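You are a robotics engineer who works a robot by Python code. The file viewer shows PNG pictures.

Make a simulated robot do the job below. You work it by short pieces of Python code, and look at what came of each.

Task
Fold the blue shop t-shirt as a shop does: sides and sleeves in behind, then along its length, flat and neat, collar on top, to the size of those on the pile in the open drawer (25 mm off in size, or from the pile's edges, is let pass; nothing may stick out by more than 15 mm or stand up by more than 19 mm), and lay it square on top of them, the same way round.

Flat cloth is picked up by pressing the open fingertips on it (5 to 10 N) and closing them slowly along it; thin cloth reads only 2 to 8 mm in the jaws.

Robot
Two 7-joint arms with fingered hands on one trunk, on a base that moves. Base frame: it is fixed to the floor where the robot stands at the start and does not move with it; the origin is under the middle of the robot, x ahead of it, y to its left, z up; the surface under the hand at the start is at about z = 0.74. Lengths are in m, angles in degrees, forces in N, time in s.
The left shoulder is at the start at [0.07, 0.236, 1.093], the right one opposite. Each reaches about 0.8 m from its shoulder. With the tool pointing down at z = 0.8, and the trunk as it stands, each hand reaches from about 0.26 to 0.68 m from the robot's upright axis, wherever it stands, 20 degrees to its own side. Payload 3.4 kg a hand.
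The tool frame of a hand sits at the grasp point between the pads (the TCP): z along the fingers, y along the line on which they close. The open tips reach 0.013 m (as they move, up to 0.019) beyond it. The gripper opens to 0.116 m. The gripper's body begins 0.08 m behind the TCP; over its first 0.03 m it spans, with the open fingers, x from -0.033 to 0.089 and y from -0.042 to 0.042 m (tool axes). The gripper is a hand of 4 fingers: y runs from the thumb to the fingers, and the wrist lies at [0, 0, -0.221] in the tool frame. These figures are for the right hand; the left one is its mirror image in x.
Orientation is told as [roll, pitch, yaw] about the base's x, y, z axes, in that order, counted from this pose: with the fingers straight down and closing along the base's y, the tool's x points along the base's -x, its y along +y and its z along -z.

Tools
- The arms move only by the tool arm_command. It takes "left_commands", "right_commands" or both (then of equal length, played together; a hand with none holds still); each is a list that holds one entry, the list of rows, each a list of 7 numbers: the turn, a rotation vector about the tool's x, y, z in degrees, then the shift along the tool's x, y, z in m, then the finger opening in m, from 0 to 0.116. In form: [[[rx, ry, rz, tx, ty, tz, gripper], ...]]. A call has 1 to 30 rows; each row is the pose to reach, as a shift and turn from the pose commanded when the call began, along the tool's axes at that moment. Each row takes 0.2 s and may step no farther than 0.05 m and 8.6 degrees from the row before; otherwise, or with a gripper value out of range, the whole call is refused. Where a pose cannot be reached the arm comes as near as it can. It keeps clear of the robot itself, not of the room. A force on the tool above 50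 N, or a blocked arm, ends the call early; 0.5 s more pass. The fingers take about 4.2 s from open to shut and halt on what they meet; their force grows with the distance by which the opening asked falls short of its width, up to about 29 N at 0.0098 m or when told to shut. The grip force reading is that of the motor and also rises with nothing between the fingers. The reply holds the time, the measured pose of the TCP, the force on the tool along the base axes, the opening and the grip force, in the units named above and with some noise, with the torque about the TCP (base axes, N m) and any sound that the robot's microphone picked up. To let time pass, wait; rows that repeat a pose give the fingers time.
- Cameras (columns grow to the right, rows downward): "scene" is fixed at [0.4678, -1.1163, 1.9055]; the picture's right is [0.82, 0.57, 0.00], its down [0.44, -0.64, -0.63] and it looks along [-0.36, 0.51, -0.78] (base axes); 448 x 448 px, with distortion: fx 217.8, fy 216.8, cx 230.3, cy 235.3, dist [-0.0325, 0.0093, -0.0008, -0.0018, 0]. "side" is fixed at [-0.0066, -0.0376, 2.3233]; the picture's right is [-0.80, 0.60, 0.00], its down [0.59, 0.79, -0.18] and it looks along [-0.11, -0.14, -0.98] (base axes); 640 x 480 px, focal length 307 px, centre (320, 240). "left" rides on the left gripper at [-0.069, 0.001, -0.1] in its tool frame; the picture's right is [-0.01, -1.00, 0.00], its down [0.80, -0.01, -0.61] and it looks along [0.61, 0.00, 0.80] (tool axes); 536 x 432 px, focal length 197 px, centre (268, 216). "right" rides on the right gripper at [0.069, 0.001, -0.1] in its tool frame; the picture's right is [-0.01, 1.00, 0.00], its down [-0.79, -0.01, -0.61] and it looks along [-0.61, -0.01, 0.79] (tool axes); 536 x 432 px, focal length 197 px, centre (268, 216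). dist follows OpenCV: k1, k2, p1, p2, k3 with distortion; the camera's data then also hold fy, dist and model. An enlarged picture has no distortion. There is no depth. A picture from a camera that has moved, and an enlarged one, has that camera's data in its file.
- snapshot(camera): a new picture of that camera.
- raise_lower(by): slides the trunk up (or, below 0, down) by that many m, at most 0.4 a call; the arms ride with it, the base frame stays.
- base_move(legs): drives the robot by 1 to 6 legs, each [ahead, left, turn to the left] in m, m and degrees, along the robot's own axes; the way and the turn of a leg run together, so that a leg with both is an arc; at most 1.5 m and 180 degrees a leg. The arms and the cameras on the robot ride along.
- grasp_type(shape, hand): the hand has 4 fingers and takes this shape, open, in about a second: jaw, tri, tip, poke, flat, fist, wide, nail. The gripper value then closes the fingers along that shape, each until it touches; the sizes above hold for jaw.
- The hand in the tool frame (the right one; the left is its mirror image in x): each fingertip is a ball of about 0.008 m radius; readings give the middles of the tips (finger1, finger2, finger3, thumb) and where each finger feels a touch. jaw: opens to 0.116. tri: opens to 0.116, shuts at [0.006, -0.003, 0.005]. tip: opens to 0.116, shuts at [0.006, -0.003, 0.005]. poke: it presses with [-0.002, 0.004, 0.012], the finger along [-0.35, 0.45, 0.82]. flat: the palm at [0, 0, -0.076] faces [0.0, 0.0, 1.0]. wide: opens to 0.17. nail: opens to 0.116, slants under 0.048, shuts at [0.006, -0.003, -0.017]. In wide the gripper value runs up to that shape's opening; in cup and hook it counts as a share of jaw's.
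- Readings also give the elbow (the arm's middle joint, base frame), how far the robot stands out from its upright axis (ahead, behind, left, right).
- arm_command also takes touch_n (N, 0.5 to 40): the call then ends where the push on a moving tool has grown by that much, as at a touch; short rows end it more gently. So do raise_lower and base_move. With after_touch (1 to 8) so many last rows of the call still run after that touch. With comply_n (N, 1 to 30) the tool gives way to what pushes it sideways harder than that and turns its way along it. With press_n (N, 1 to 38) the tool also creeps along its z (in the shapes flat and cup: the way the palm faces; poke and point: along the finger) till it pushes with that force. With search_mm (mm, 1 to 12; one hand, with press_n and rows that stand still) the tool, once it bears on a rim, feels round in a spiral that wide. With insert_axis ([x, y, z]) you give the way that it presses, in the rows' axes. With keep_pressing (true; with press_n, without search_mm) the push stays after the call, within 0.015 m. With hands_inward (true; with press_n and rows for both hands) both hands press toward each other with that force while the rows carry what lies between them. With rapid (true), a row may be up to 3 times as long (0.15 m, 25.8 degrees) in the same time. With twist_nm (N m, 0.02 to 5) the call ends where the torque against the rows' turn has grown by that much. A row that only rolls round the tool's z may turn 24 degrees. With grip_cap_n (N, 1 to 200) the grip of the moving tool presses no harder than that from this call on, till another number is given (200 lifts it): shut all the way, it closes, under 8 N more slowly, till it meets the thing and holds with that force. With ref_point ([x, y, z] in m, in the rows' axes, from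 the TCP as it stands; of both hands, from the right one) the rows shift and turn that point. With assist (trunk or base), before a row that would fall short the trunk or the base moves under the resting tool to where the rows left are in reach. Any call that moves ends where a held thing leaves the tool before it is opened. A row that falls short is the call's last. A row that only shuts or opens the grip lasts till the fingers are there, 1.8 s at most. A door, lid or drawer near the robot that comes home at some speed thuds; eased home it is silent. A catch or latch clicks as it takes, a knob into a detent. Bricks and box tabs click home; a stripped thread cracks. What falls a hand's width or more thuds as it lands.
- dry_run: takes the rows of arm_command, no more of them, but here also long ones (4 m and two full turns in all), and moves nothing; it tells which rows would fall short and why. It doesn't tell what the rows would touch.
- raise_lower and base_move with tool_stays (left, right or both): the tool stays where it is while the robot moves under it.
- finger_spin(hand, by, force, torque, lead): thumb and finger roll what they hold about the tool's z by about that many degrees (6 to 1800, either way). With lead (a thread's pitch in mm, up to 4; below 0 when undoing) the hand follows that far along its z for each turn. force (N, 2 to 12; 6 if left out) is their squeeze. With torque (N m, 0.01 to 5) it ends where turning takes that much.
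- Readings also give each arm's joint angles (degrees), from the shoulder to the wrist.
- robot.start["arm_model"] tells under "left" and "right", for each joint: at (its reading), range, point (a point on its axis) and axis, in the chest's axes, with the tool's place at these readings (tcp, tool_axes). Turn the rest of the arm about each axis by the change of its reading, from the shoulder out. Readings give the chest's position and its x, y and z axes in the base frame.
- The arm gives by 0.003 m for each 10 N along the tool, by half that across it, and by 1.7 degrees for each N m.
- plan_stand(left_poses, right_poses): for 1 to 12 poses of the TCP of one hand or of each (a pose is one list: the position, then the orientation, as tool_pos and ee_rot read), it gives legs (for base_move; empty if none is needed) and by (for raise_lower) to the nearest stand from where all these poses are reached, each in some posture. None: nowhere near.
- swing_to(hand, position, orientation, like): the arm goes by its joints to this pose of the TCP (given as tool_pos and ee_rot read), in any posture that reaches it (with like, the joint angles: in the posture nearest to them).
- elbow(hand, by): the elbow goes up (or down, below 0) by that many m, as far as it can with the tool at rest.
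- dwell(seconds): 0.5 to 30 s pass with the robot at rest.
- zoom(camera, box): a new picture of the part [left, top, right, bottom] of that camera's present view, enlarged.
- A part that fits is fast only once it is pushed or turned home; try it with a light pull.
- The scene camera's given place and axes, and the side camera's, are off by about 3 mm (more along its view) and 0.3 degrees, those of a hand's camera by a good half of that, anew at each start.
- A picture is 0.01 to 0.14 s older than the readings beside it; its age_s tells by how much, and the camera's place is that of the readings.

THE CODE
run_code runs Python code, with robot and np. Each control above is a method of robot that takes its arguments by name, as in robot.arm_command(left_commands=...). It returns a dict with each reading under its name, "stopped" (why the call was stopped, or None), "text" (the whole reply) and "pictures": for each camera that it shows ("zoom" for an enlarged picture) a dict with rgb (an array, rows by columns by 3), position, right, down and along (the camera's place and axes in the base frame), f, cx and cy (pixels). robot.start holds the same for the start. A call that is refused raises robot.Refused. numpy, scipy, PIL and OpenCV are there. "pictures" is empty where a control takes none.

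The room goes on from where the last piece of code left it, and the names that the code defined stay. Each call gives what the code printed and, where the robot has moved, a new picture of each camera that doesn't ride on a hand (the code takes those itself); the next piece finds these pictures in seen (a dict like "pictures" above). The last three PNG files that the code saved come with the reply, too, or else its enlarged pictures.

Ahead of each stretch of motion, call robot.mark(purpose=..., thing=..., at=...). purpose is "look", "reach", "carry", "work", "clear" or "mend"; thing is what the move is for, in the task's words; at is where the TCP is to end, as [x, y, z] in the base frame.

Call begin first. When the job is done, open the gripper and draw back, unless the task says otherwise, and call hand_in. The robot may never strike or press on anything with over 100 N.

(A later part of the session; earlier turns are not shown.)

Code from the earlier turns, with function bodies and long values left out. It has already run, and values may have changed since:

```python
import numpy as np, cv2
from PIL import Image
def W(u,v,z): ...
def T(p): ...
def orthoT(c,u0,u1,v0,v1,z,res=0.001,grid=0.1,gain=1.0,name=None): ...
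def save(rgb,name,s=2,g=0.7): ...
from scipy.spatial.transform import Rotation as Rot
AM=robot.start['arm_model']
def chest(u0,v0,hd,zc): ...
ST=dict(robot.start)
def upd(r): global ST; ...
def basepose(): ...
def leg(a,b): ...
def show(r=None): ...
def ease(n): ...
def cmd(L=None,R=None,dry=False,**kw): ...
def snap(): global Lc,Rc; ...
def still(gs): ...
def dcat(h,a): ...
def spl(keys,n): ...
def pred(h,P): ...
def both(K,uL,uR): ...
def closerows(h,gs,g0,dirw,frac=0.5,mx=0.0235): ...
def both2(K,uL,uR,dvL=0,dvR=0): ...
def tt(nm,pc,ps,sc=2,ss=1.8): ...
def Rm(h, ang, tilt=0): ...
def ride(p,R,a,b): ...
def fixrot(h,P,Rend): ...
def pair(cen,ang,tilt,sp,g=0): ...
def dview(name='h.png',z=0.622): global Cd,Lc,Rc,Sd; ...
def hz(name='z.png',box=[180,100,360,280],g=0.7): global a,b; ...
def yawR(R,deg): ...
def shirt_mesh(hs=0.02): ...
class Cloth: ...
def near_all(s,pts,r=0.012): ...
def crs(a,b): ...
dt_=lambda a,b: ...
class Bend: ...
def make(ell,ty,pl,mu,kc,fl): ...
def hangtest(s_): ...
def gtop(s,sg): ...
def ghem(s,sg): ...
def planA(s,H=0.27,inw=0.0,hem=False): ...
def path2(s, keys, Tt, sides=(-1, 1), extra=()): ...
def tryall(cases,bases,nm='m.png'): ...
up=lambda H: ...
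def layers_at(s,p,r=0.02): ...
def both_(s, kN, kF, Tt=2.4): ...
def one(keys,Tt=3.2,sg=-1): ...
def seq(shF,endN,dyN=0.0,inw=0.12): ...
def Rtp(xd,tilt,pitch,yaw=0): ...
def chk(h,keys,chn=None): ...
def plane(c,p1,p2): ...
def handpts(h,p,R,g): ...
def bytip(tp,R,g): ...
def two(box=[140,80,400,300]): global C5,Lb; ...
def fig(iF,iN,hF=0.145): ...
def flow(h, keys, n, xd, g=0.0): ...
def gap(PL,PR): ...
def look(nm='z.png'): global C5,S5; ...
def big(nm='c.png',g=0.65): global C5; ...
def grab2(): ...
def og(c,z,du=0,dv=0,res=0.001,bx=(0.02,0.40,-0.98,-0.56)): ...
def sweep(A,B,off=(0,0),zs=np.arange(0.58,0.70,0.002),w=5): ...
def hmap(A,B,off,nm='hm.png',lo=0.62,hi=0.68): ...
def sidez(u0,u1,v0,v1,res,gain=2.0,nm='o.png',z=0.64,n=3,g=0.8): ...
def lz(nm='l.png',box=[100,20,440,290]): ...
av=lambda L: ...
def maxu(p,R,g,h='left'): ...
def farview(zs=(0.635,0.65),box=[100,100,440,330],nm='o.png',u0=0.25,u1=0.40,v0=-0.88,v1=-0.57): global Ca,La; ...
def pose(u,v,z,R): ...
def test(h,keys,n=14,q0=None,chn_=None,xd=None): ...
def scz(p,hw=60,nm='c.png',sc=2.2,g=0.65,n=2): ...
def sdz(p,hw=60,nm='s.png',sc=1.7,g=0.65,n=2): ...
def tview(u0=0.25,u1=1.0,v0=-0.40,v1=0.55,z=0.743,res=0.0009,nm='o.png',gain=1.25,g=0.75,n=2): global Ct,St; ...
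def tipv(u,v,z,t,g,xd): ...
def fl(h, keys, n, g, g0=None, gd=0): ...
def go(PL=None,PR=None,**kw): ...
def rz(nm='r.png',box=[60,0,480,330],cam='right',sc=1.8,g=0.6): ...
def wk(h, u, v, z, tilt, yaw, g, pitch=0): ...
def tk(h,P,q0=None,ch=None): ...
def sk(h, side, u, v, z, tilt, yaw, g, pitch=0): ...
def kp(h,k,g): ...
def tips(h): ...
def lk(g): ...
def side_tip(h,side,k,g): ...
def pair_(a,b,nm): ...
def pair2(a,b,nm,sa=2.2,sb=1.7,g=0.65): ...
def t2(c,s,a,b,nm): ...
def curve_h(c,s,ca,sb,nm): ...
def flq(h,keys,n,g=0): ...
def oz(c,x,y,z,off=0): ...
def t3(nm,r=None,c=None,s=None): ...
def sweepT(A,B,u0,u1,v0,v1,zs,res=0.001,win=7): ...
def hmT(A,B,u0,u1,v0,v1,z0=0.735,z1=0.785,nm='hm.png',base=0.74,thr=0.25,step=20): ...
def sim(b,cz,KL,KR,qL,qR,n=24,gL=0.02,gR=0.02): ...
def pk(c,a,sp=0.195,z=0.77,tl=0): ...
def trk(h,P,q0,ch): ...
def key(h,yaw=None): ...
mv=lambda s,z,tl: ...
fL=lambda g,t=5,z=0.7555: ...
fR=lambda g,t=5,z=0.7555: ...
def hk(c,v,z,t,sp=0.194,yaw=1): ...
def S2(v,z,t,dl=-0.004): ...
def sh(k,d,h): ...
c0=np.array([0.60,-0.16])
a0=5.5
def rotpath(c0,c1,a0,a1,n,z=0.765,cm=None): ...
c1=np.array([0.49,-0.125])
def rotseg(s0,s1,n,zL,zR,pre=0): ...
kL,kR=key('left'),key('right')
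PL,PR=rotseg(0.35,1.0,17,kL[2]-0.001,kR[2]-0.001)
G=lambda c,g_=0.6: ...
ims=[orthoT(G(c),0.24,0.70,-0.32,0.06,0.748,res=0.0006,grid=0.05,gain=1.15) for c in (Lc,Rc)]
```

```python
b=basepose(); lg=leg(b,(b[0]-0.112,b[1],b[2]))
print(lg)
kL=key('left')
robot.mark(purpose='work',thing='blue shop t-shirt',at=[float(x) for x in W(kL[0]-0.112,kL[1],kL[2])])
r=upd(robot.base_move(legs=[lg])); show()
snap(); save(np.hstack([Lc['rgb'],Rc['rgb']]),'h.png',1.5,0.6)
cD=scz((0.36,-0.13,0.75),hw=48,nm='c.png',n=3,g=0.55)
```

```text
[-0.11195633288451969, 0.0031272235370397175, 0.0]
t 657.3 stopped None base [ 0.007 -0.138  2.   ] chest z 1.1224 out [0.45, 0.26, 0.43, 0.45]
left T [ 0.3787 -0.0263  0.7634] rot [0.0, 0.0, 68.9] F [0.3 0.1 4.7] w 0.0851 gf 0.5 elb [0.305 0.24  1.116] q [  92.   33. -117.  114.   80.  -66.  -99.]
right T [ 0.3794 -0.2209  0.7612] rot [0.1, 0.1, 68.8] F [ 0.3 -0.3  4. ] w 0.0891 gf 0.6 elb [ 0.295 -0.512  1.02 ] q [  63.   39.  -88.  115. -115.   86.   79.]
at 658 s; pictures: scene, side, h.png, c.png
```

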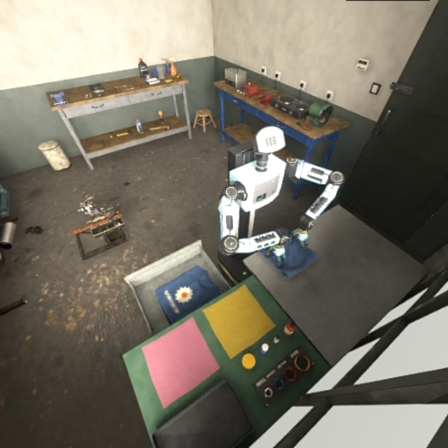

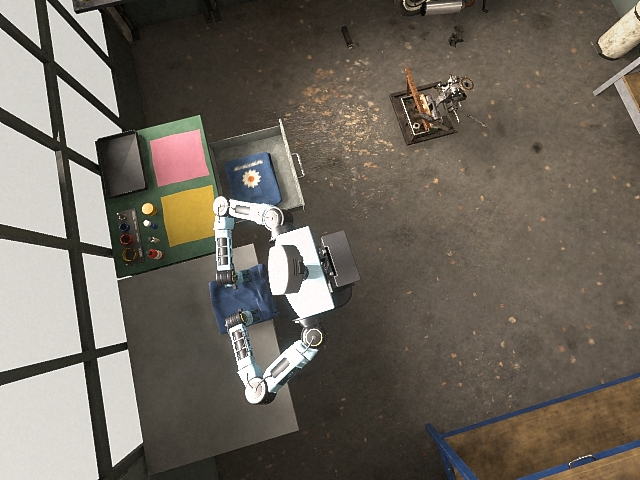

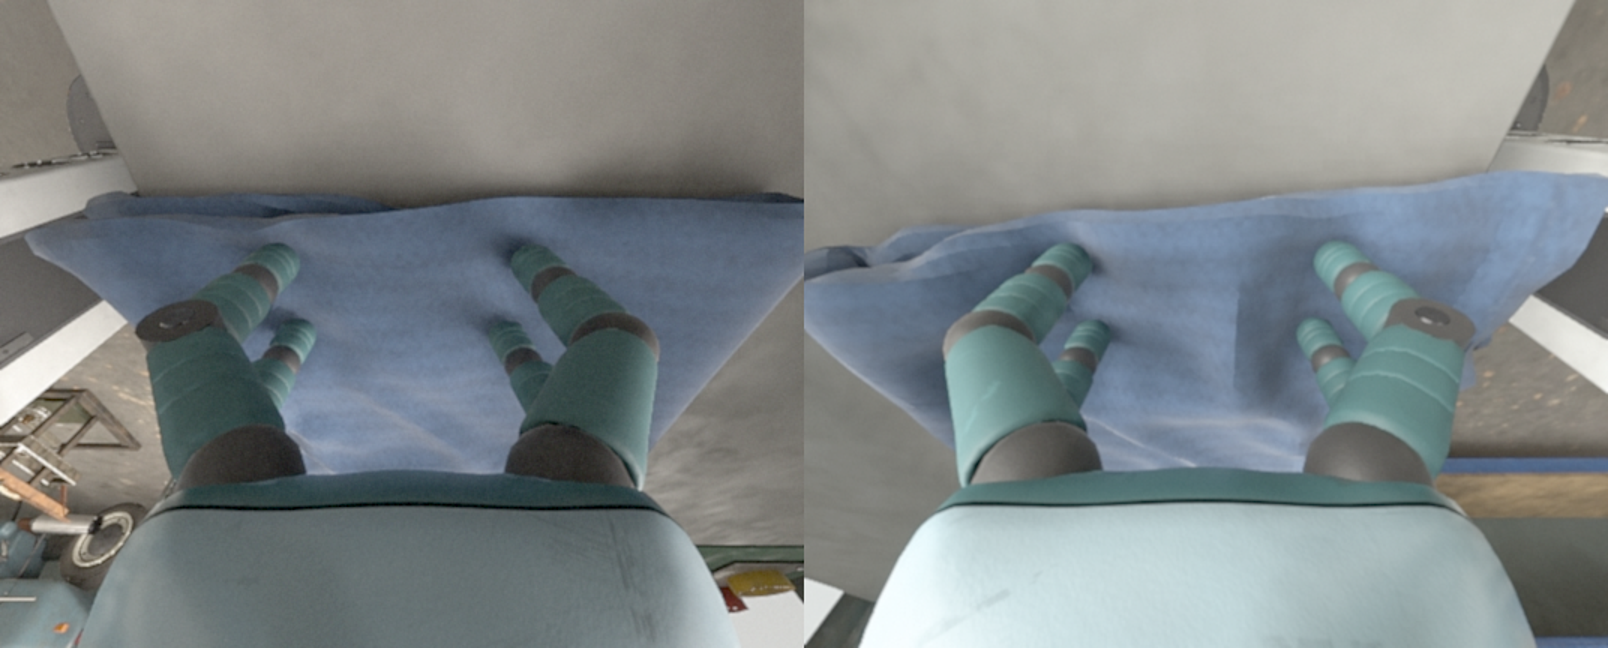

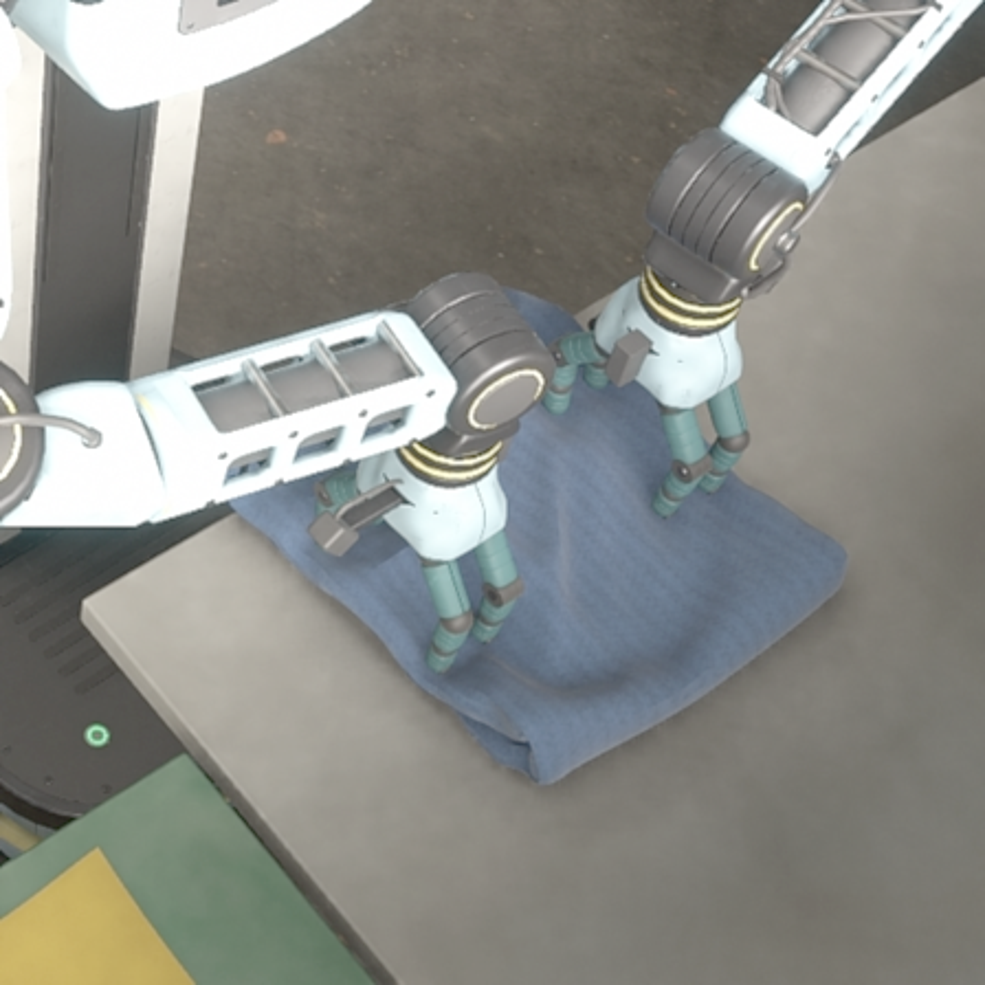

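```python
sD=sdz((0.33,-0.13,0.75),hw=56,nm='s.png',n=4,sc=2.0,g=0.55)
print(AM['left']['range'],AM['right']['range'])
qL0,qR0=ST['left_joint angles'],ST['right_joint angles']
cv_=-0.135
for bu,cz in ((-0.38,1.0),(-0.38,1.052),(-0.38,1.122),(-0.30,1.052),(-0.30,0.95),(-0.45,1.052)):
    du=bu-0.007
    for tl in (50,60):
        KL=[(0.379+du,-0.026,0.83+cz-1.122,0,0,-90),(0.20,cv_+0.10,0.76,-tl,0,-90),(0.262,cv_+0.10,0.745,-tl,0,-90)]
        KR=[(0.379+du,-0.221,0.83+cz-1.122,0,0,90),(0.20,cv_-0.10,0.76,tl,0,90),(0.262,cv_-0.10,0.745,tl,0,90)]
        print('tilt',tl,end=''); sim((bu,-0.138,2),cz,KL,KR,qL0,qR0,gL=0.07,gR=0.07)
```

```text
[[-66.0, 170.0], [-23.0, 147.0], [-147.0, 147.0], [2.0, 144.0], [-164.0, 164.0], [-115.0, 115.0], [-172.0, 172.0]] [[-66.0, 170.0], [-23.0, 147.0], [-147.0, 147.0], [2.0, 144.0], [-164.0, 164.0], [-115.0, 115.0], [-172.0, 172.0]]
tilt 50 base (-0.38, -0.138, 2) 1.0 gap 0.085
left err 0.0 0.0 q [96.0, 23.0, -117.0, 90.0, 38.0, -53.0, -87.0] margin 17 3 elbow [-0.06, 0.2, 1.01] zmin 1.01
right err 0.0 0.0 q [74.0, 34.0, -90.0, 94.0, -153.0, 65.0, 78.0] margin 9 4 elbow [-0.07, -0.49, 0.94] zmin 0.93
tilt 60 base (-0.38, -0.138, 2) 1.0 gap 0.085
left err 0.0 0.0 q [94.0, 23.0, -121.0, 93.0, 21.0, -57.0, -73.0] margin 14 3 elbow [-0.06, 0.2, 1.0] zmin 1.0
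right err 0.0 0.0 q [90.0, 31.0, -116.0, 97.0, -162.0, 60.0, 104.0] margin 0 4 elbow [-0.05, -0.48, 0.99] zmin 0.93
tilt 50 base (-0.38, -0.138, 2) 1.052 gap 0.085
left err 0.0 0.0 q [90.0, 21.0, -120.0, 85.0, 32.0, -50.0, -82.0] margin 20 3 elbow [-0.06, 0.18, 1.04] zmin 1.04
right err 0.0 0.0 q [70.0, 32.0, -93.0, 89.0, -159.0, 60.0, 83.0] margin 2 4 elbow [-0.07, -0.48, 0.97] zmin 0.97
tilt 60 base (-0.38, -0.138, 2) 1.052 gap 0.085
left err 0.0 0.0 q [87.0, 20.0, -123.0, 87.0, 15.0, -55.0, -68.0] margin 16 3 elbow [-0.06, 0.18, 1.02] zmin 1.02
right err 0.0 0.0 q [97.0, 18.0, -137.0, 91.0, -162.0, 55.0, 126.0] margin 0 4 elbow [-0.04, -0.43, 1.07] zmin 0.97
tilt 50 base (-0.38, -0.138, 2) 1.122 gap 0.085
left err 0.0 0.0 q [81.0, 16.0, -122.0, 74.0, 24.0, -46.0, -76.0] margin 21 3 elbow [-0.06, 0.16, 1.06] zmin 1.06
right err 0.0 0.0 q [78.0, 23.0, -117.0, 79.0, -159.0, 50.0, 103.0] margin 0 4 elbow [-0.05, -0.45, 1.06] zmin 1.02
tilt 60 base (-0.38, -0.138, 2) 1.122 gap 0.085
left err 0.0 0.0 q [78.0, 15.0, -125.0, 75.0, 7.0, -51.0, -61.0] margin 18 3 elbow [-0.06, 0.16, 1.05] zmin 1.05
right err 0.0005 1.6 q [91.0, 8.0, -147.0, 80.0, -164.0, 51.0, 138.0] margin 0 2 elbow [-0.03, -0.38, 1.1] zmin 1.02
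tilt 50 base (-0.3, -0.138, 2) 1.052 gap 0.085
left err 0.0 0.0 q [92.0, 27.0, -123.0, 105.0, 25.0, -62.0, -72.0] margin 13 3 elbow [0.01, 0.21, 1.05] zmin 1.05
right err 0.0 0.0 q [79.0, 37.0, -108.0, 109.0, -161.0, 69.0, 99.0] margin 0 4 elbow [0.01, -0.51, 1.0] zmin 0.97
tilt 60 base (-0.3, -0.138, 2) 1.052 gap 0.085
left err 0.0 0.0 q [90.0, 25.0, -127.0, 106.0, 10.0, -68.0, -61.0] margin 11 3 elbow [0.01, 0.2, 1.04] zmin 1.04
right err 0.0 0.0 q [103.0, 17.0, -143.0, 110.0, -164.0, 67.0, 136.0] margin 0 4 elbow [0.04, -0.43, 1.09] zmin 0.96
tilt 50 base (-0.3, -0.138, 2) 0.95 gap 0.085
left err 0.0 0.0 q [104.0, 32.0, -117.0, 113.0, 40.0, -66.0, -81.0] margin 8 3 elbow [-0.0, 0.23, 1.0] zmin 0.98
right err 0.0 0.0 q [78.0, 42.0, -89.0, 117.0, -151.0, 79.0, 84.0] margin 5 3 elbow [-0.0, -0.52, 0.91] zmin 0.88
tilt 60 base (-0.3, -0.138, 2) 0.95 gap 0.085
left err 0.0 0.0 q [103.0, 31.0, -121.0, 117.0, 24.0, -70.0, -70.0] margin 4 3 elbow [-0.0, 0.23, 0.99] zmin 0.98
right err 0.0 0.0 q [84.0, 42.0, -102.0, 120.0, -163.0, 77.0, 96.0] margin 0 4 elbow [0.0, -0.52, 0.92] zmin 0.88
tilt 50 base (-0.45, -0.138, 2) 1.052 gap 0.085
left err 0.0 0.0 q [86.0, 11.0, -118.0, 60.0, 43.0, -39.0, -96.0] margin 24 3 elbow [-0.12, 0.14, 1.02] zmin 1.02
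right err 0.0 0.0 q [71.0, 22.0, -91.0, 67.0, -152.0, 50.0, 73.0] margin 6 4 elbow [-0.12, -0.44, 0.97] zmin 0.97
tilt 60 base (-0.45, -0.138, 2) 1.052 gap 0.085
left err 0.0 0.0 q [84.0, 12.0, -120.0, 64.0, 21.0, -42.0, -76.0] margin 21 3 elbow [-0.12, 0.14, 1.01] zmin 1.01
right err 0.0 0.0 q [88.0, 17.0, -126.0, 70.0, -159.0, 44.0, 111.0] margin 0 4 elbow [-0.11, -0.42, 1.03] zmin 0.97
at 659 s; pictures: s.png
```

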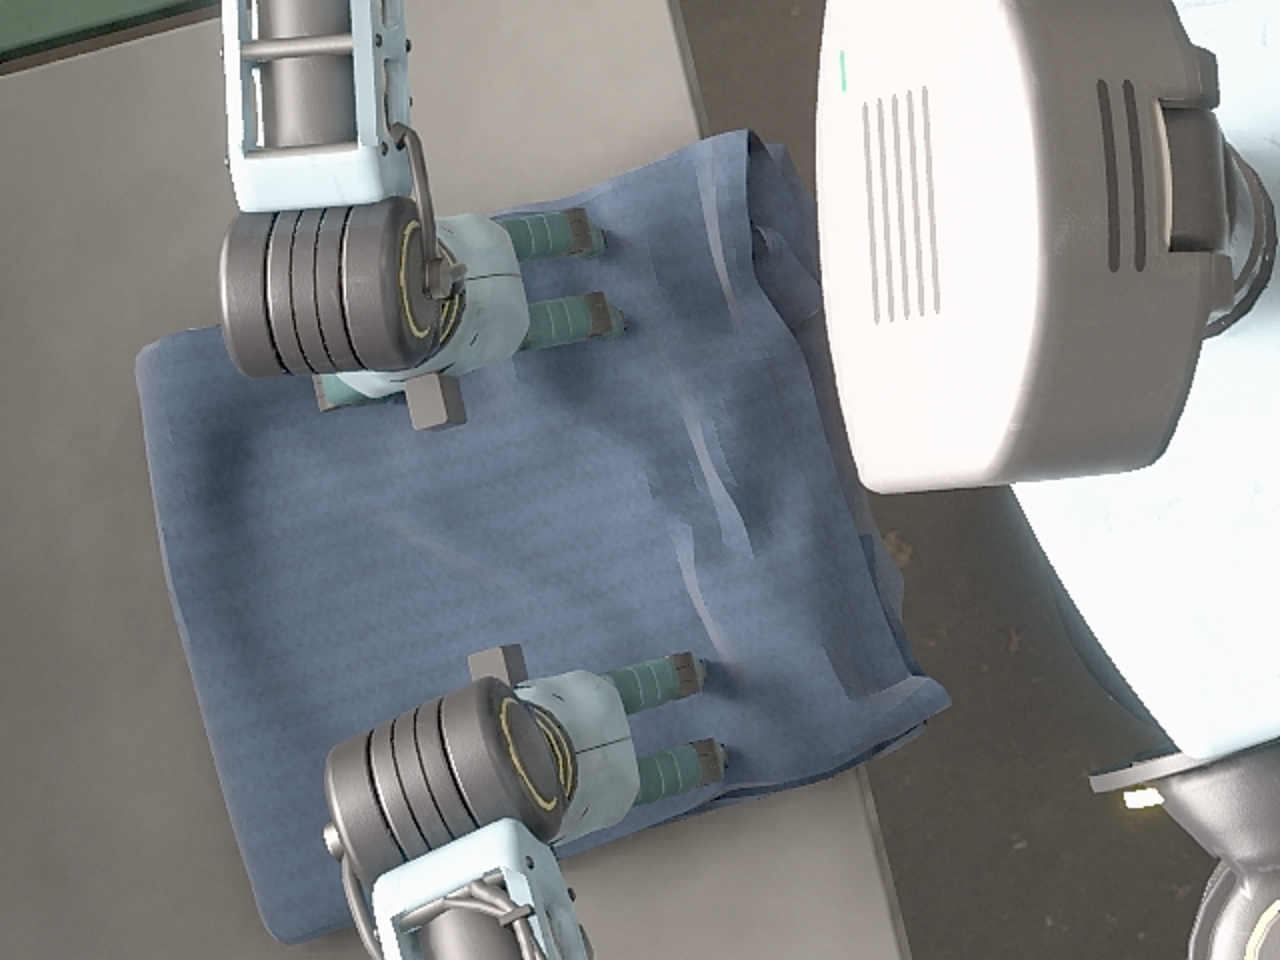

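```python
im=orthoT(G(sD,0.55),0.17,0.37,-0.31,0.05,0.75,res=0.0003,grid=0.02,gain=1.15); Image.fromarray(im).save('o.png')
a=av([robot.zoom(camera='left',box=[0,90,170,260])['pictures']['zoom'] for _ in range(3)]); b=av([robot.zoom(camera='right',box=[366,90,536,280])['pictures']['zoom'] for _ in range(3)])
save(np.hstack([a['rgb'],b['rgb']]).astype(np.uint8),'z.png',1.5,0.55)
```

```text
at 659 s; pictures: o.png, z.png
```

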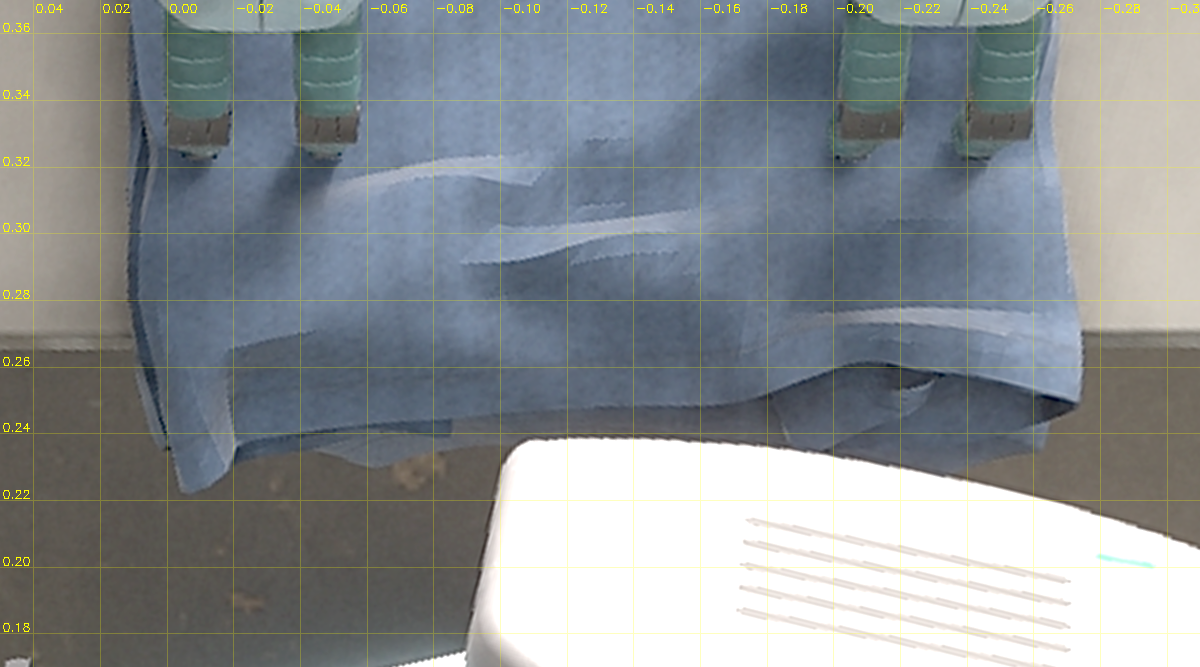

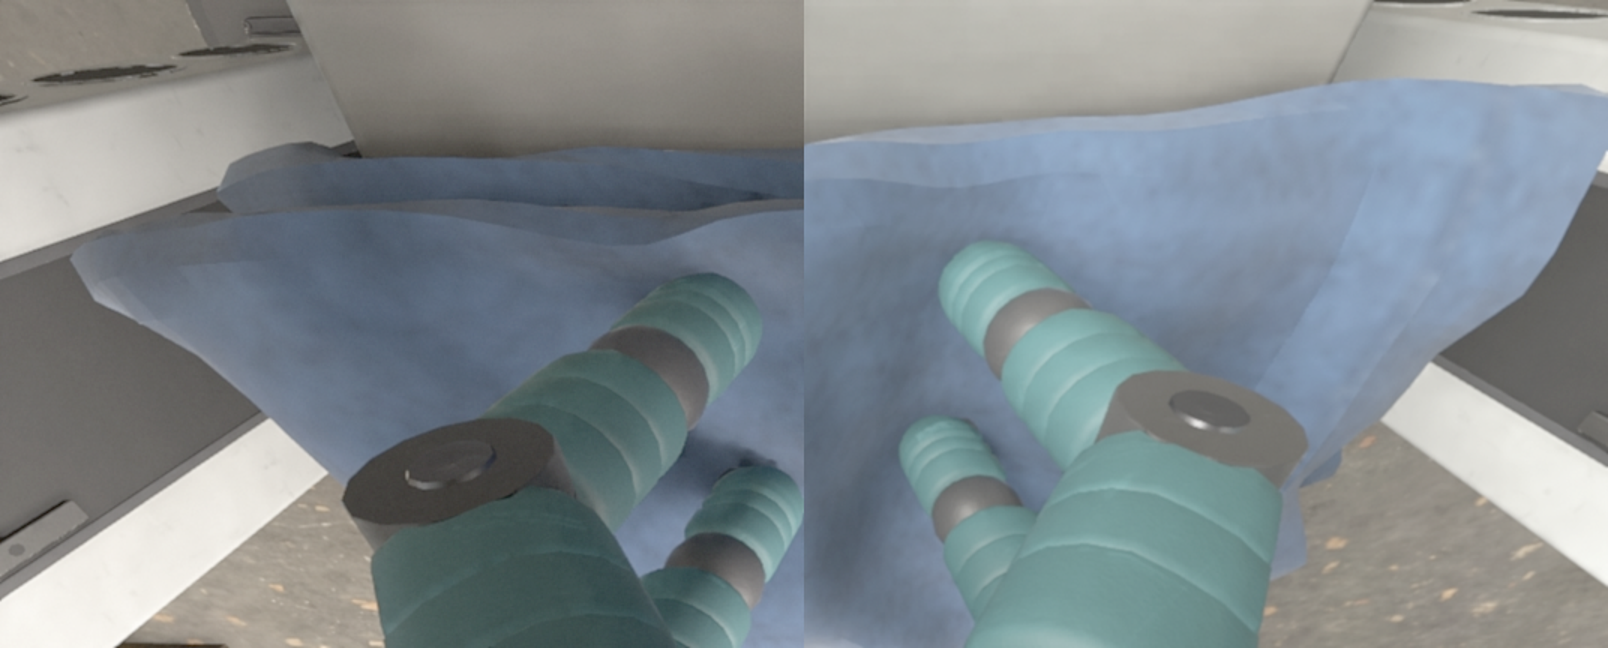

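```python
def virt(P,b,cz):
    # poses as they would stand relative to the robot now, had it stood at b with chest height cz
    b0=basepose(); Rz=Rot.from_euler('z',np.radians(b0[2]-b[2])).as_matrix(); dz=ST['chest position'][2]-cz
    return [(Rz@(p-W(b[0],b[1],0))+W(b0[0],b0[1],dz),Rz@R,g) for p,R,g in P]
def unvirt(k,b,cz):
    b0=basepose(); a=np.radians(b[2]-b0[2]); d=np.array(k[:2])-b0[:2]; c,s=np.cos(a),np.sin(a)
    return (b[0]+c*d[0]-s*d[1],b[1]+s*d[0]+c*d[1],k[2]+cz-ST['chest position'][2],k[3],k[4],k[5]+b[2]-b0[2])
kL,kR=key('left',-90),key('right',90)
cv_=-0.133
for b,cz in (((-0.38,-0.138,2),1.0),((-0.45,-0.138,2),1.0),((-0.45,-0.138,2),0.93),((-0.40,-0.25,2),1.0),((-0.40,-0.25,2),0.93),((-0.40,-0.05,2),0.95)):
    for tl in (58,68,78):
        l0=unvirt((kL[0],kL[1],0.83,*kL[3:]),b,cz); r0=unvirt((kR[0],kR[1],0.83,*kR[3:]),b,cz)
        KL=[l0,(0.20,cv_+0.10,0.73,-tl,0,-90),(0.28,cv_+0.10,0.725,-tl,0,-90),(0.262,cv_+0.10,0.75,-tl,0,-90)]
        KR=[r0,(0.20,cv_-0.10,0.73,tl,0,90),(0.28,cv_-0.10,0.725,tl,0,90),(0.262,cv_-0.10,0.75,tl,0,90)]
        PL=virt(fl('left',KL,24,0.1),b,cz); PR=virt(fl('right',KR,24,0.1),b,cz)
        tx=cmd(PL,PR,dry=True)['text']
        print(b,cz,tl,tx.split('left fingertips')[0][:260].replace('\n',' | '))
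```

```text
(-0.38, -0.138, 2) 1.0 58 every row is in reach | 
(-0.38, -0.138, 2) 1.0 68 right hand would fall short: row 15, 16, 17 (row 15: joint 3, 5 at its end (1 is at the shoulder); short by 0.009 m and 1.0 degrees; another posture of the arm reaches the last pose; with assist the robot looks for a place from which the rows are in reach) | 
(-0.38, -0.138, 2) 1.0 78 right hand would fall short: row 12, 13, 14, 15, 16, 17, 18, 19, 20, 21, 22, 23, 24 (row 12: joint 3, 5 at its end (1 is at the shoulder); short by 0.009 m and 2.0 degrees; another posture of the arm reaches the last pose; with assist the robot looks for a pla
(-0.45, -0.138, 2) 1.0 58 every row is in reach | 
(-0.45, -0.138, 2) 1.0 68 every row is in reach | 
(-0.45, -0.138, 2) 1.0 78 right hand would fall short: row 12, 13, 14, 15, 16, 17, 18, 19, 20, 21, 22, 23, 24 (row 12: joint 3, 5 at its end (1 is at the shoulder); short by 0.008 m and 2.0 degrees; another posture of the arm reaches the last pose; with assist the robot looks for a pla
(-0.45, -0.138, 2) 0.93 58 every row is in reach | 
(-0.45, -0.138, 2) 0.93 68 every row is in reach | 
(-0.45, -0.138, 2) 0.93 78 right hand would fall short: row 15, 16, 17, 18, 19, 20, 21, 22, 23 (row 15: joint 3, 5 at its end (1 is at the shoulder); short by 0.022 m and 2.0 degrees; another posture of the arm reaches the last pose; with assist the robot looks for a place from which th
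(-0.4, -0.25, 2) 1.0 58 every row is in reach | 
(-0.4, -0.25, 2) 1.0 68 every row is in reach | 
(-0.4, -0.25, 2) 1.0 78 every row is in reach | 
(-0.4, -0.25, 2) 0.93 58 every row is in reach | 
(-0.4, -0.25, 2) 0.93 68 every row is in reach | 
(-0.4, -0.25, 2) 0.93 78 every row is in reach | 
(-0.4, -0.05, 2) 0.95 58 every row is in reach | 
(-0.4, -0.05, 2) 0.95 68 right hand would fall short: row 12, 13, 14, 15, 16, 17, 18, 19, 20, 21, 22, 23, 24 (row 12: joint 3, 5 at its end (1 is at the shoulder); short by 0.01 m and 2.0 degrees; another posture of the arm reaches the last pose; with assist the robot looks for a plac
(-0.4, -0.05, 2) 0.95 78 right hand would fall short: row 10, 11, 12, 13, 14, 15, 16, 17, 18, 19, 20, 21, 22, 23, 24 (row 10: joint 3, 4, 5 at its end (1 is at the shoulder); short by 0.006 m and 2.0 degrees; another posture of the arm reaches the last pose; with assist the robot look
at 659 s; pictures: scene, side
```

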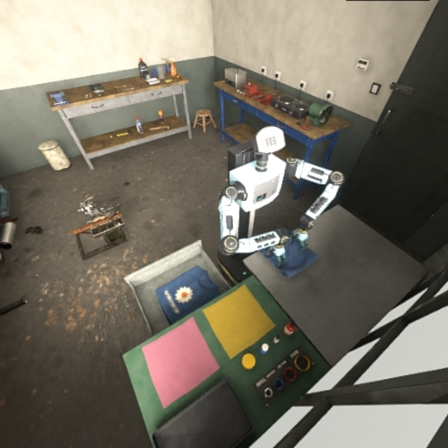

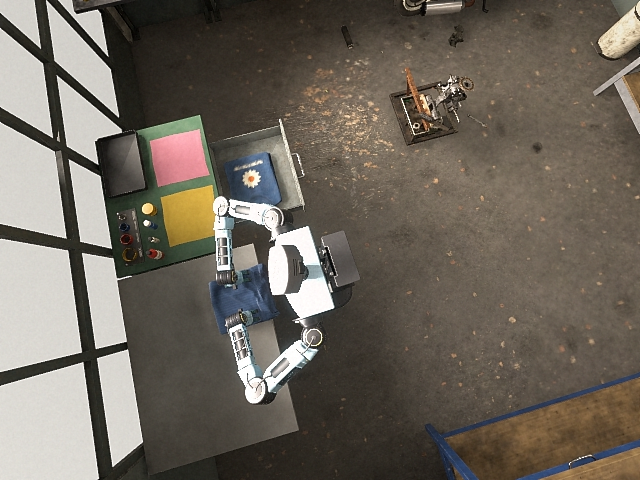

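```python
kL,kR=key('left',-90),key('right',90)
cA=np.array([(kL[0]+kR[0])/2,(kL[1]+kR[1])/2]); cB=cA+[-0.016,0.001]
PL=[];PR=[]
for s in ease(5):
    l,r_=pk(cA+(cB-cA)*s,-90-2.8*s); PL.append(kp('left',(l[0],l[1],kL[2]-0.001,*l[3:]),0.10)); PR.append(kp('right',(r_[0],r_[1],kR[2]-0.001,*r_[3:]),0.10))
robot.mark(purpose='work',thing='blue shop t-shirt',at=[float(x) for x in PL[-1][0]])
r=go(PL,PR,press_n=5)
sD=sdz((0.33,-0.13,0.75),hw=56,nm='s.png',n=3,sc=2.0,g=0.55)
im=orthoT(G(sD,0.55),0.17,0.37,-0.31,0.05,0.75,res=0.0003,grid=0.02,gain=1.15); Image.fromarray(im).save('o.png')
```

```text
t 660.7 stopped None base [ 0.006 -0.138  2.   ] chest z 1.1224 out [0.44, 0.26, 0.44, 0.45]
left T [ 0.3684 -0.0256  0.7637] rot [-0.1, 0.2, 66.2] F [1.7 0.1 4.7] w 0.0851 gf 0.5 elb [0.302 0.243 1.116] q [  92.   34. -118.  116.   78.  -65. -100.]
right T [ 0.3592 -0.2197  0.7613] rot [0.0, -0.1, 66.0] F [ 1.2 -1.2  5.2] w 0.0881 gf 0.9 elb [ 0.29  -0.516  1.017] q [  62.   40.  -88.  120. -117.   86.   85.]
at 661 s; pictures: scene, side, s.png, o.png
```

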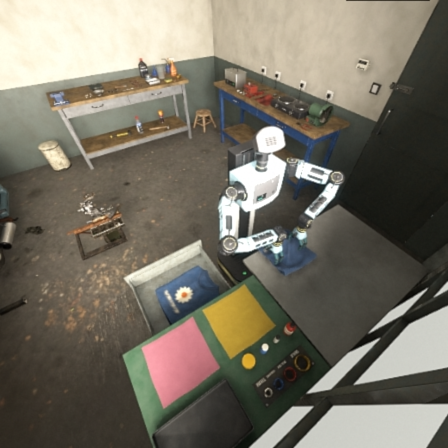

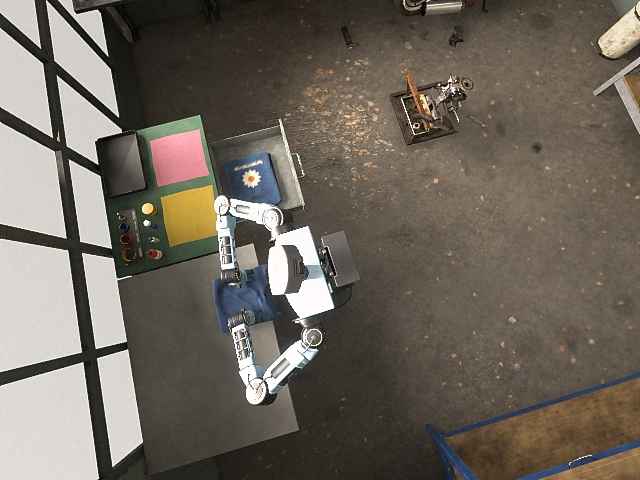

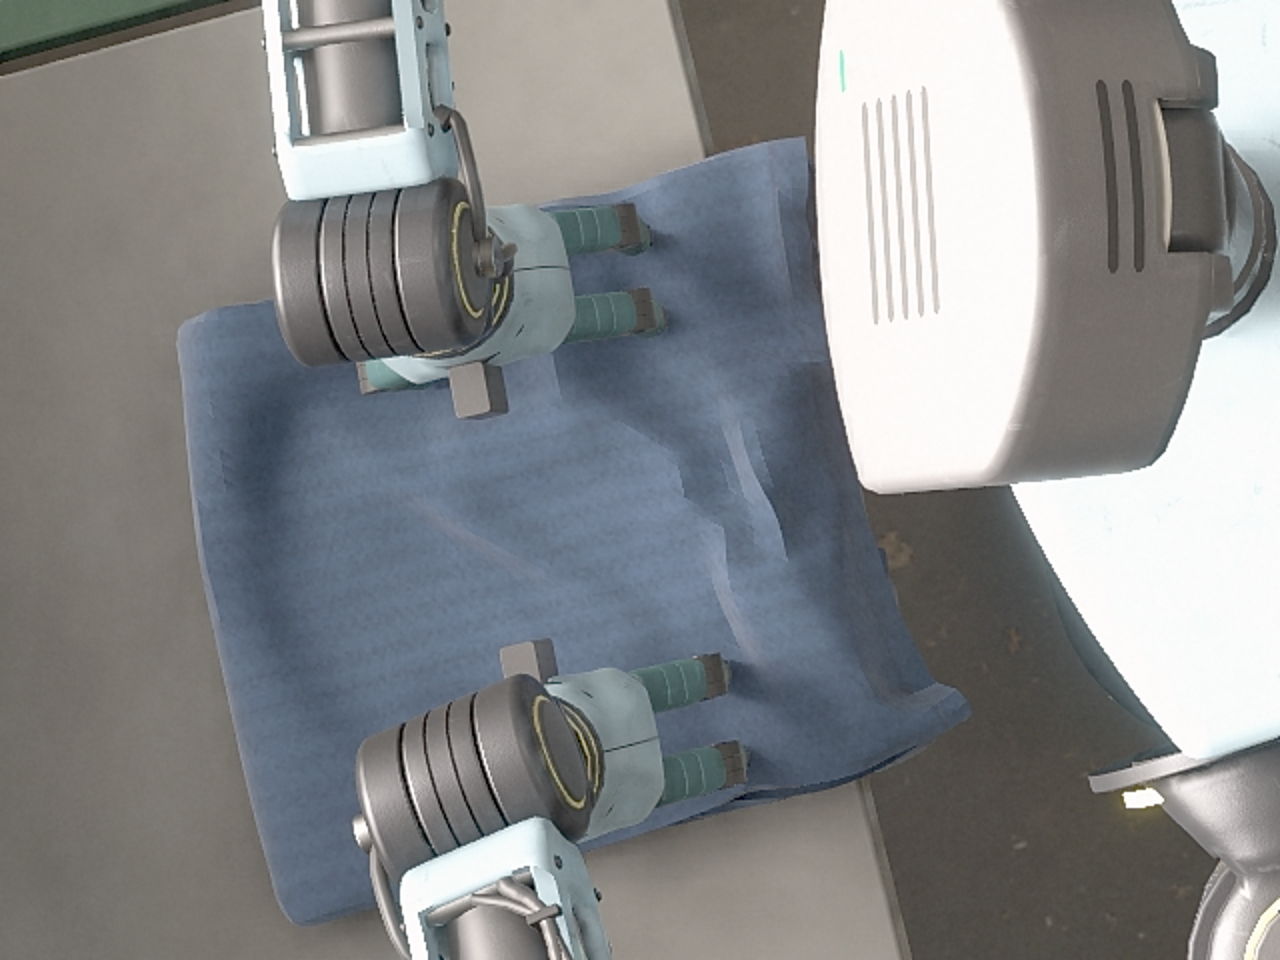

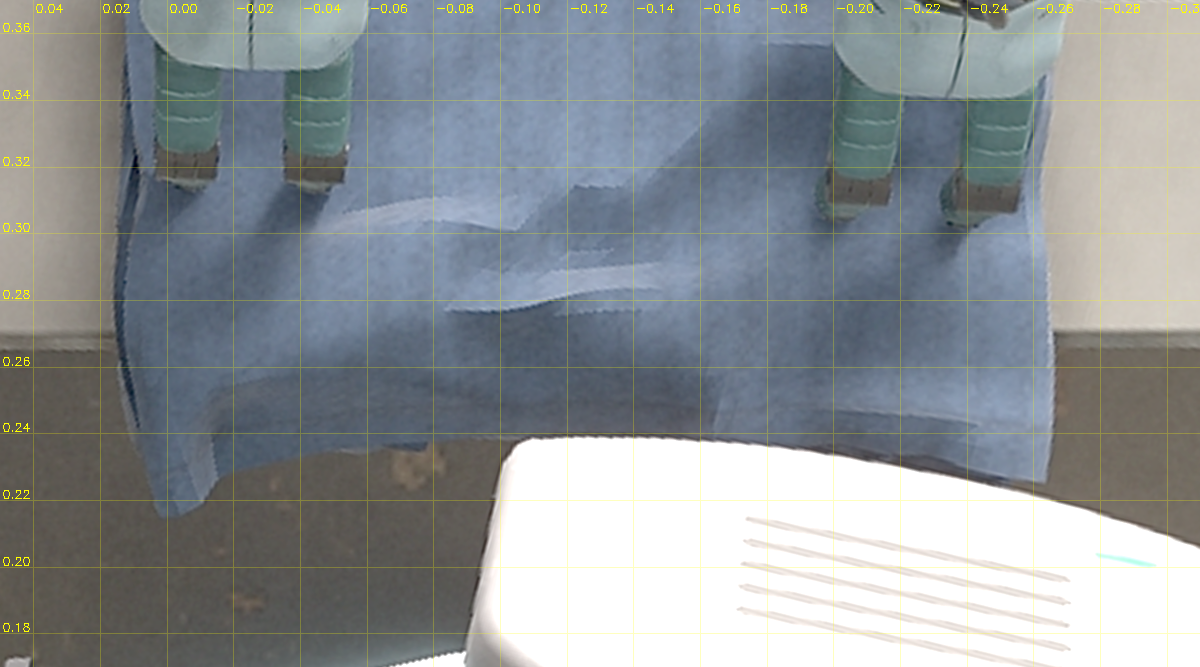

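```python
kL,kR=key('left',-90),key('right',90)
cv_=-0.1255; sp=0.196
def pkt(c,a,z,t,sp=0.196):
    # both hands on a line at angle a; t>0: wrists toward the side that is +v at a=0
    l,r_=pk(c,a,sp=sp,z=z,tl=t); return l,r_
b,cz=(-0.38,-0.25,2),1.02
l0=unvirt((kL[0],kL[1],0.85,0,0,-90),b,cz); r0=unvirt((kR[0],kR[1],0.85,0,0,90),b,cz)
ks=[pkt((0.20,cv_),-90,0.72,-70),pkt((0.28,cv_),-90,0.72,-70),pkt((0.262,cv_),-90,0.75,-70)]
print('approach'); q1=sim(b,cz,[l0]+[k[0] for k in ks],[r0]+[k[1] for k in ks],ST['left_joint angles'],ST['right_joint angles'],gL=0.1,gR=0.1)
k2=[ks[-1],pkt((0.262,cv_),-90,0.85,-55),pkt((0.24,cv_),-90,0.98,-38),pkt((0.20,cv_-0.01),-90,1.05,-25)]
print('lift'); q2=sim(b,cz,[k[0] for k in k2],[k[1] for k in k2],*q1)
for zc in (1.05,1.02):
    k3=[k2[-1],pkt((0.11,-0.20),-55,1.05,-8),pkt((0.04,-0.30),0,zc,0)]
    print('turn'); q3=sim(b,cz,[k[0] for k in k3],[k[1] for k in k3],*q2)
for bv in (-0.68,-0.72,-0.62):
  for cz2 in (1.02,1.05):
    b2=(-0.206,bv,2)
    k4=[pkt((0.214,bv-0.05),0,1.03,0),pkt((0.214,-0.915),0,0.93,0),pkt((0.214,-0.85),0,0.85,5),pkt((0.214,-0.72),0,0.73,20),pkt((0.214,-0.66),0,0.67,35)]
    print('lay',bv); q4=sim(b2,cz2,[k[0] for k in k4],[k[1] for k in k4],*q3)
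```

```text
approach
 base (-0.38, -0.25, 2) 1.02 gap 0.085
left err 0.0 0.0 q [89.0, 42.0, -125.0, 98.0, -7.0, -51.0, -61.0] margin 5 3 elbow [-0.11, 0.16, 1.0] zmin 0.98
right err 0.0 0.0 q [92.0, -0.0, -130.0, 78.0, -161.0, 67.0, 124.0] margin 0 4 elbow [-0.03, -0.45, 1.01] zmin 0.93
lift
 base (-0.38, -0.25, 2) 1.02 gap 0.086
left err 0.0 0.0 q [133.0, 34.0, -112.0, 77.0, 108.0, -81.0, -142.0] margin 19 2 elbow [-0.14, 0.13, 1.18] zmin 1.01
right err 0.0 0.0 q [121.0, 4.0, -94.0, 58.0, -83.0, 91.0, 55.0] margin 5 4 elbow [-0.07, -0.47, 1.16] zmin 1.02
turn
 base (-0.38, -0.25, 2) 1.02 gap 0.078
left err 0.0 0.0 q [153.0, 1.0, -111.0, 85.0, 155.0, -87.0, -23.0] margin 9 4 elbow [-0.19, -0.03, 1.26] zmin 1.18
right err 0.0 0.0 q [116.0, 10.0, -85.0, 54.0, -73.0, 113.0, -40.0] margin 2 5 elbow [-0.06, -0.49, 1.15] zmin 1.15
turn
 base (-0.38, -0.25, 2) 1.02 gap 0.078
left err 0.0 0.0 q [152.0, 2.0, -111.0, 90.0, 153.0, -82.0, -22.0] margin 11 4 elbow [-0.18, -0.02, 1.26] zmin 1.18
right err 0.0 0.0 q [114.0, 13.0, -86.0, 61.0, -74.0, 110.0, -37.0] margin 5 5 elbow [-0.06, -0.51, 1.13] zmin 1.13
lay -0.68
 base (-0.206, -0.68, 2) 1.02 gap 0.086
left err 0.008 10.1 q [88.0, 41.0, -123.0, 123.0, 75.0, -28.0, -9.0] margin 0 1 elbow [0.07, -0.27, 1.0] zmin 1.0
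right err 0.0055 6.9 q [70.0, -23.0, -90.0, 26.0, -127.0, 98.0, -38.0] margin 0 1 elbow [0.09, -0.77, 0.94] zmin 0.94
lay -0.68
 base (-0.206, -0.68, 2) 1.05 gap 0.086
left err 0.0078 9.8 q [82.0, 41.0, -122.0, 119.0, 71.0, -27.0, -10.0] margin 0 1 elbow [0.07, -0.27, 1.0] zmin 1.0
right err 0.0069 8.7 q [67.0, -23.0, -90.0, 25.0, -130.0, 94.0, -37.0] margin 0 1 elbow [0.09, -0.77, 0.96] zmin 0.96
lay -0.72
 base (-0.206, -0.72, 2) 1.02 gap 0.086
left err 0.0013 1.7 q [92.0, 49.0, -127.0, 125.0, 82.0, -27.0, -20.0] margin 0 1 elbow [0.04, -0.28, 1.01] zmin 1.01
right err 0.0105 13.3 q [70.0, -23.0, -90.0, 31.0, -126.0, 95.0, -34.0] margin 0 1 elbow [0.09, -0.81, 0.94] zmin 0.94
lay -0.72
 base (-0.206, -0.72, 2) 1.05 gap 0.086
left err 0.0011 1.4 q [86.0, 47.0, -126.0, 121.0, 78.0, -25.0, -21.0] margin 0 1 elbow [0.05, -0.29, 1.02] zmin 1.02
right err 0.0118 14.9 q [67.0, -23.0, -90.0, 29.0, -129.0, 91.0, -34.0] margin 0 1 elbow [0.09, -0.81, 0.96] zmin 0.96
lay -0.62
 base (-0.206, -0.62, 2) 1.02 gap 0.086
left err 0.0194 23.0 q [78.0, 32.0, -112.0, 118.0, 68.0, -36.0, -1.0] margin 0 1 elbow [0.09, -0.25, 0.96] zmin 0.96
right err 0.0 0.0 q [76.0, -17.0, -112.0, 31.0, -102.0, 98.0, -37.0] margin 4 5 elbow [0.11, -0.74, 0.95] zmin 0.95
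lay -0.62
 base (-0.206, -0.62, 2) 1.05 gap 0.086
left err 0.0193 22.8 q [72.0, 32.0, -110.0, 114.0, 65.0, -36.0, -4.0] margin 0 1 elbow [0.08, -0.25, 0.96] zmin 0.96
right err 0.0003 0.4 q [66.0, -23.0, -92.0, 16.0, -129.0, 96.0, -44.0] margin 0 1 elbow [0.08, -0.71, 0.95] zmin 0.95
at 661 s; pictures: none, as the robot has not moved
```

```python
import time,itertools
def dk(v,z,t,c=0.214,pr=0,sp=0.196,pl=0):
    return (c-sp/2,v,z,t,pl,0),(c+sp/2,v,z,-t,pr,180)
# sign of pitch for wrist toward -u (right hand, yaw 180)
for pr in (15,-15): print(pr,np.round(T(-Rtp(-1,0,pr,180)[:,2]),2),np.round(T(-Rtp(1,0,pr,0)[:,2]),2))
t0=time.time()
def evalb(b,cz,ks,n=10,qs=None):
    ch=chest(*b,cz); out=[]
    for i,h in enumerate(('left','right')):
        P=fl(h,[k[i] for k in ks],n,0.02); P=[kp(h,ks[0][i],0.02)]*2+P
        e,er,q,mg,_=trk(h,P,(qs or q3)[i],ch); out.append((round(e,4),round(er,1),round(mg.min()),int(mg.argmin())))
    return out
print(evalb((-0.206,-0.7,2),1.05,[dk(-0.93,0.93,0),dk(-0.67,0.67,35)]),time.time()-t0)
```

```text
15 [-0.26  0.    0.97] [ 0.26 -0.    0.97]
-15 [ 0.26 -0.    0.97] [-0.26  0.    0.97]
[(np.float64(0.0071), np.float64(8.9), 0, 1), (np.float64(0.0081), np.float64(10.2), 0, 1)] 1.113792896270752
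at 661 s; pictures: none, as the robot has not moved
```

```python
res=[]
t0=time.time()
ksL=[dk(-0.935,1.02,0,pr=8),dk(-0.935,0.92,0,pr=12),dk(-0.86,0.84,5,pr=15),dk(-0.74,0.73,18,pr=15),dk(-0.672,0.672,32,pr=15)]
for bu,bv,hd in itertools.product((-0.21,-0.29),(-0.56,-0.66,-0.76),(-30,-15,0,15)):
    o=evalb((bu,bv,hd),1.05,ksL,n=8); res.append((max(o[0][1],o[1][1]),bu,bv,hd,o))
    if time.time()-t0>50: break
for x in sorted(res,key=lambda x:x[0])[:12]: print(x[:4],[[float(y) for y in z] for z in x[4]])
```

```text
(np.float64(11.8), -0.21, -0.76, 15) [[0.0094, 11.8, 0.0, 1.0], [0.0, 0.0, 2.0, 1.0]]
(np.float64(13.8), -0.21, -0.66, -15) [[0.0017, 2.1, 0.0, 1.0], [0.011, 13.8, 0.0, 1.0]]
(np.float64(14.6), -0.21, -0.76, 0) [[0.0, 0.0, 0.0, 2.0], [0.0116, 14.6, 0.0, 1.0]]
(np.float64(15.3), -0.21, -0.56, -30) [[0.0055, 6.8, 0.0, 1.0], [0.0126, 15.3, 0.0, 1.0]]
(np.float64(17.9), -0.21, -0.66, 0) [[0.0144, 17.9, 0.0, 1.0], [0.0, 0.0, 4.0, 1.0]]
(np.float64(18.5), -0.29, -0.76, 15) [[0.0149, 18.5, 0.0, 1.0], [0.0084, 10.4, 2.0, 1.0]]
(np.float64(22.1), -0.29, -0.66, 0) [[0.0178, 22.1, 0.0, 1.0], [0.0084, 10.2, 0.0, 1.0]]
(np.float64(23.1), -0.21, -0.56, -15) [[0.0186, 23.1, 0.0, 1.0], [0.0, 0.0, 0.0, 1.0]]
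(np.float64(24.5), -0.29, -0.76, 0) [[0.002, 2.5, 0.0, 1.0], [0.0212, 24.5, 0.0, 1.0]]
(np.float64(25.6), -0.29, -0.66, -15) [[0.0047, 5.9, 0.0, 1.0], [0.023, 25.6, 0.0, 1.0]]
(np.float64(25.8), -0.29, -0.56, -15) [[0.0209, 25.8, 0.0, 1.0], [0.0114, 13.2, 0.0, 1.0]]
(np.float64(29.3), -0.29, -0.56, -30) [[0.0081, 10.2, 0.0, 1.0], [0.0294, 29.3, 0.0, 1.0]]
at 661 s; pictures: none, as the robot has not moved
```

```python
res=[]
t0=time.time()
ksL=[dk(-0.925,1.01,42,pr=8),dk(-0.925,0.92,42,pr=12),dk(-0.85,0.84,40,pr=15),dk(-0.74,0.73,35,pr=15),dk(-0.672,0.672,32,pr=15)]
for bu,bv,hd in itertools.product((-0.21,-0.27),(-0.56,-0.61,-0.66,-0.71),(-15,0,12)):
    o=evalb((bu,bv,hd),1.05,ksL,n=8); res.append((max(o[0][1],o[1][1]),bu,bv,hd,o))
    if time.time()-t0>50: break
for x in sorted(res,key=lambda x:x[0])[:10]: print(x[:4],[[float(y) for y in z] for z in x[4]])
```

```text
(np.float64(0.0), -0.21, -0.56, -15) [[0.0, 0.0, 6.0, 1.0], [0.0, 0.0, 0.0, 1.0]]
(np.float64(0.0), -0.21, -0.61, 0) [[0.0, 0.0, 1.0, 1.0], [0.0, 0.0, 0.0, 5.0]]
(np.float64(0.0), -0.21, -0.66, 0) [[0.0, 0.0, 8.0, 2.0], [0.0, 0.0, 0.0, 5.0]]
(np.float64(0.0), -0.21, -0.66, 12) [[0.0, 0.0, 0.0, 1.0], [0.0, 0.0, 0.0, 5.0]]
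(np.float64(0.0), -0.21, -0.71, 12) [[0.0, 0.0, 2.0, 2.0], [0.0, 0.0, 0.0, 5.0]]
(np.float64(0.6), -0.27, -0.66, 12) [[0.0005, 0.6, 0.0, 1.0], [0.0, 0.0, 0.0, 5.0]]
(np.float64(0.9), -0.27, -0.61, 0) [[0.0, 0.0, 1.0, 1.0], [0.0007, 0.9, 0.0, 1.0]]
(np.float64(3.0), -0.27, -0.71, 12) [[0.0, 0.0, 8.0, 1.0], [0.0024, 3.0, 0.0, 5.0]]
(np.float64(4.9), -0.21, -0.56, 0) [[0.0053, 4.9, 0.0, 1.0], [0.0, 0.0, 1.0, 5.0]]
(np.float64(6.0), -0.21, -0.71, 0) [[0.0, 0.0, 2.0, 2.0], [0.0047, 6.0, 0.0, 1.0]]
at 661 s; pictures: none, as the robot has not moved
```

```python
kL,kR=key('left',-90),key('right',90)
g=0.116
PL=fl('left',[kL,(kL[0],kL[1],0.79,0,0,kL[5]),(kL[0]+0.02,kL[1]+0.01,0.85,0,0,-90)],8,g,0.086,gd=3)
PR=fl('right',[kR,(kR[0],kR[1],0.79,0,0,kR[5]),(kR[0]+0.03,kR[1]+0.01,0.85,0,0,90)],8,g,0.089,gd=3)
robot.mark(purpose='clear',thing='blue shop t-shirt',at=[float(x) for x in PL[-1][0]])
r=go(PL,PR)
assert r['stopped'] is None
b=basepose(); lg=leg(b,(-0.38,-0.245,2))
robot.mark(purpose='reach',thing='blue shop t-shirt',at=[float(x) for x in W(0.20,-0.028,0.72)])
r=upd(robot.base_move(legs=[lg])); show()
assert r['stopped'] is None
r=upd(robot.raise_lower(by=1.02-ST['chest position'][2])); show()
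cD=scz((0.33,-0.13,0.74),hw=45,nm='c.png',n=4,g=0.55)
sD=sdz((0.33,-0.13,0.74),hw=52,nm='s.png',n=4,sc=2.0,g=0.55)
H,q=hmT(sD,cD,0.19,0.57,-0.30,0.05,z0=0.69,z1=0.79,base=0.735,thr=0.12,step=16)
```

```text
t 663.3 stopped None base [ 0.006 -0.138  2.   ] chest z 1.1224 out [0.46, 0.26, 0.45, 0.44]
left T [ 0.3883 -0.0157  0.8481] rot [0.0, -0.3, 68.5] F [ 0.2  0.2 -0.3] w 0.1142 gf 0.1 elb [0.289 0.261 1.152] q [ 100.   38. -110.  118.   90.  -75. -104.]
right T [ 0.3878 -0.2092  0.8488] rot [-0.2, 0.2, 68.5] F [ 0.4 -0.4  0.5] w 0.1162 gf 0.1 elb [ 0.311 -0.503  1.05 ] q [  71.   37.  -80.  119. -105.   96.   82.]
t 666.1 stopped None base [-0.381 -0.239  2.2  ] chest z 1.1224 out [0.46, 0.26, 0.45, 0.44]
left T [ 0.0026 -0.1239  0.8483] rot [0.1, -0.2, 68.5] F [ 0.   0.8 -0.1] w 0.1142 gf 0.1 elb [-0.096  0.153  1.152] q [ 100.   39. -110.  119.   90.  -75. -104.]
right T [ 0.0037 -0.3182  0.8487] rot [-0.2, 0.2, 68.7] F [ 0.4 -0.3  0.4] w 0.1162 gf 0.0 elb [-0.072 -0.613  1.05 ] q [  71.   38.  -80.  119. -105.   95.   81.]
t 668.0 stopped None base [-0.381 -0.239  2.2  ] chest z 1.0187 out [0.46, 0.26, 0.45, 0.44]
left T [ 0.0028 -0.1243  0.7467] rot [0.1, -0.1, 68.6] F [ 0.1  0.4 -0.4] w 0.1142 gf 0.0 elb [-0.096  0.153  1.05 ] q [ 100.   39. -110.  119.   91.  -75. -104.]
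right T [ 0.0039 -0.3182  0.7464] rot [-0.2, 0.2, 68.7] F [ 0.2 -0.8  0.2] w 0.1162 gf 0.0 elb [-0.072 -0.613  0.948] q [  71.   38.  -80.  119. -104.   95.   81.]
at 668 s; pictures: scene, side, c.png, s.png, hm.png
```

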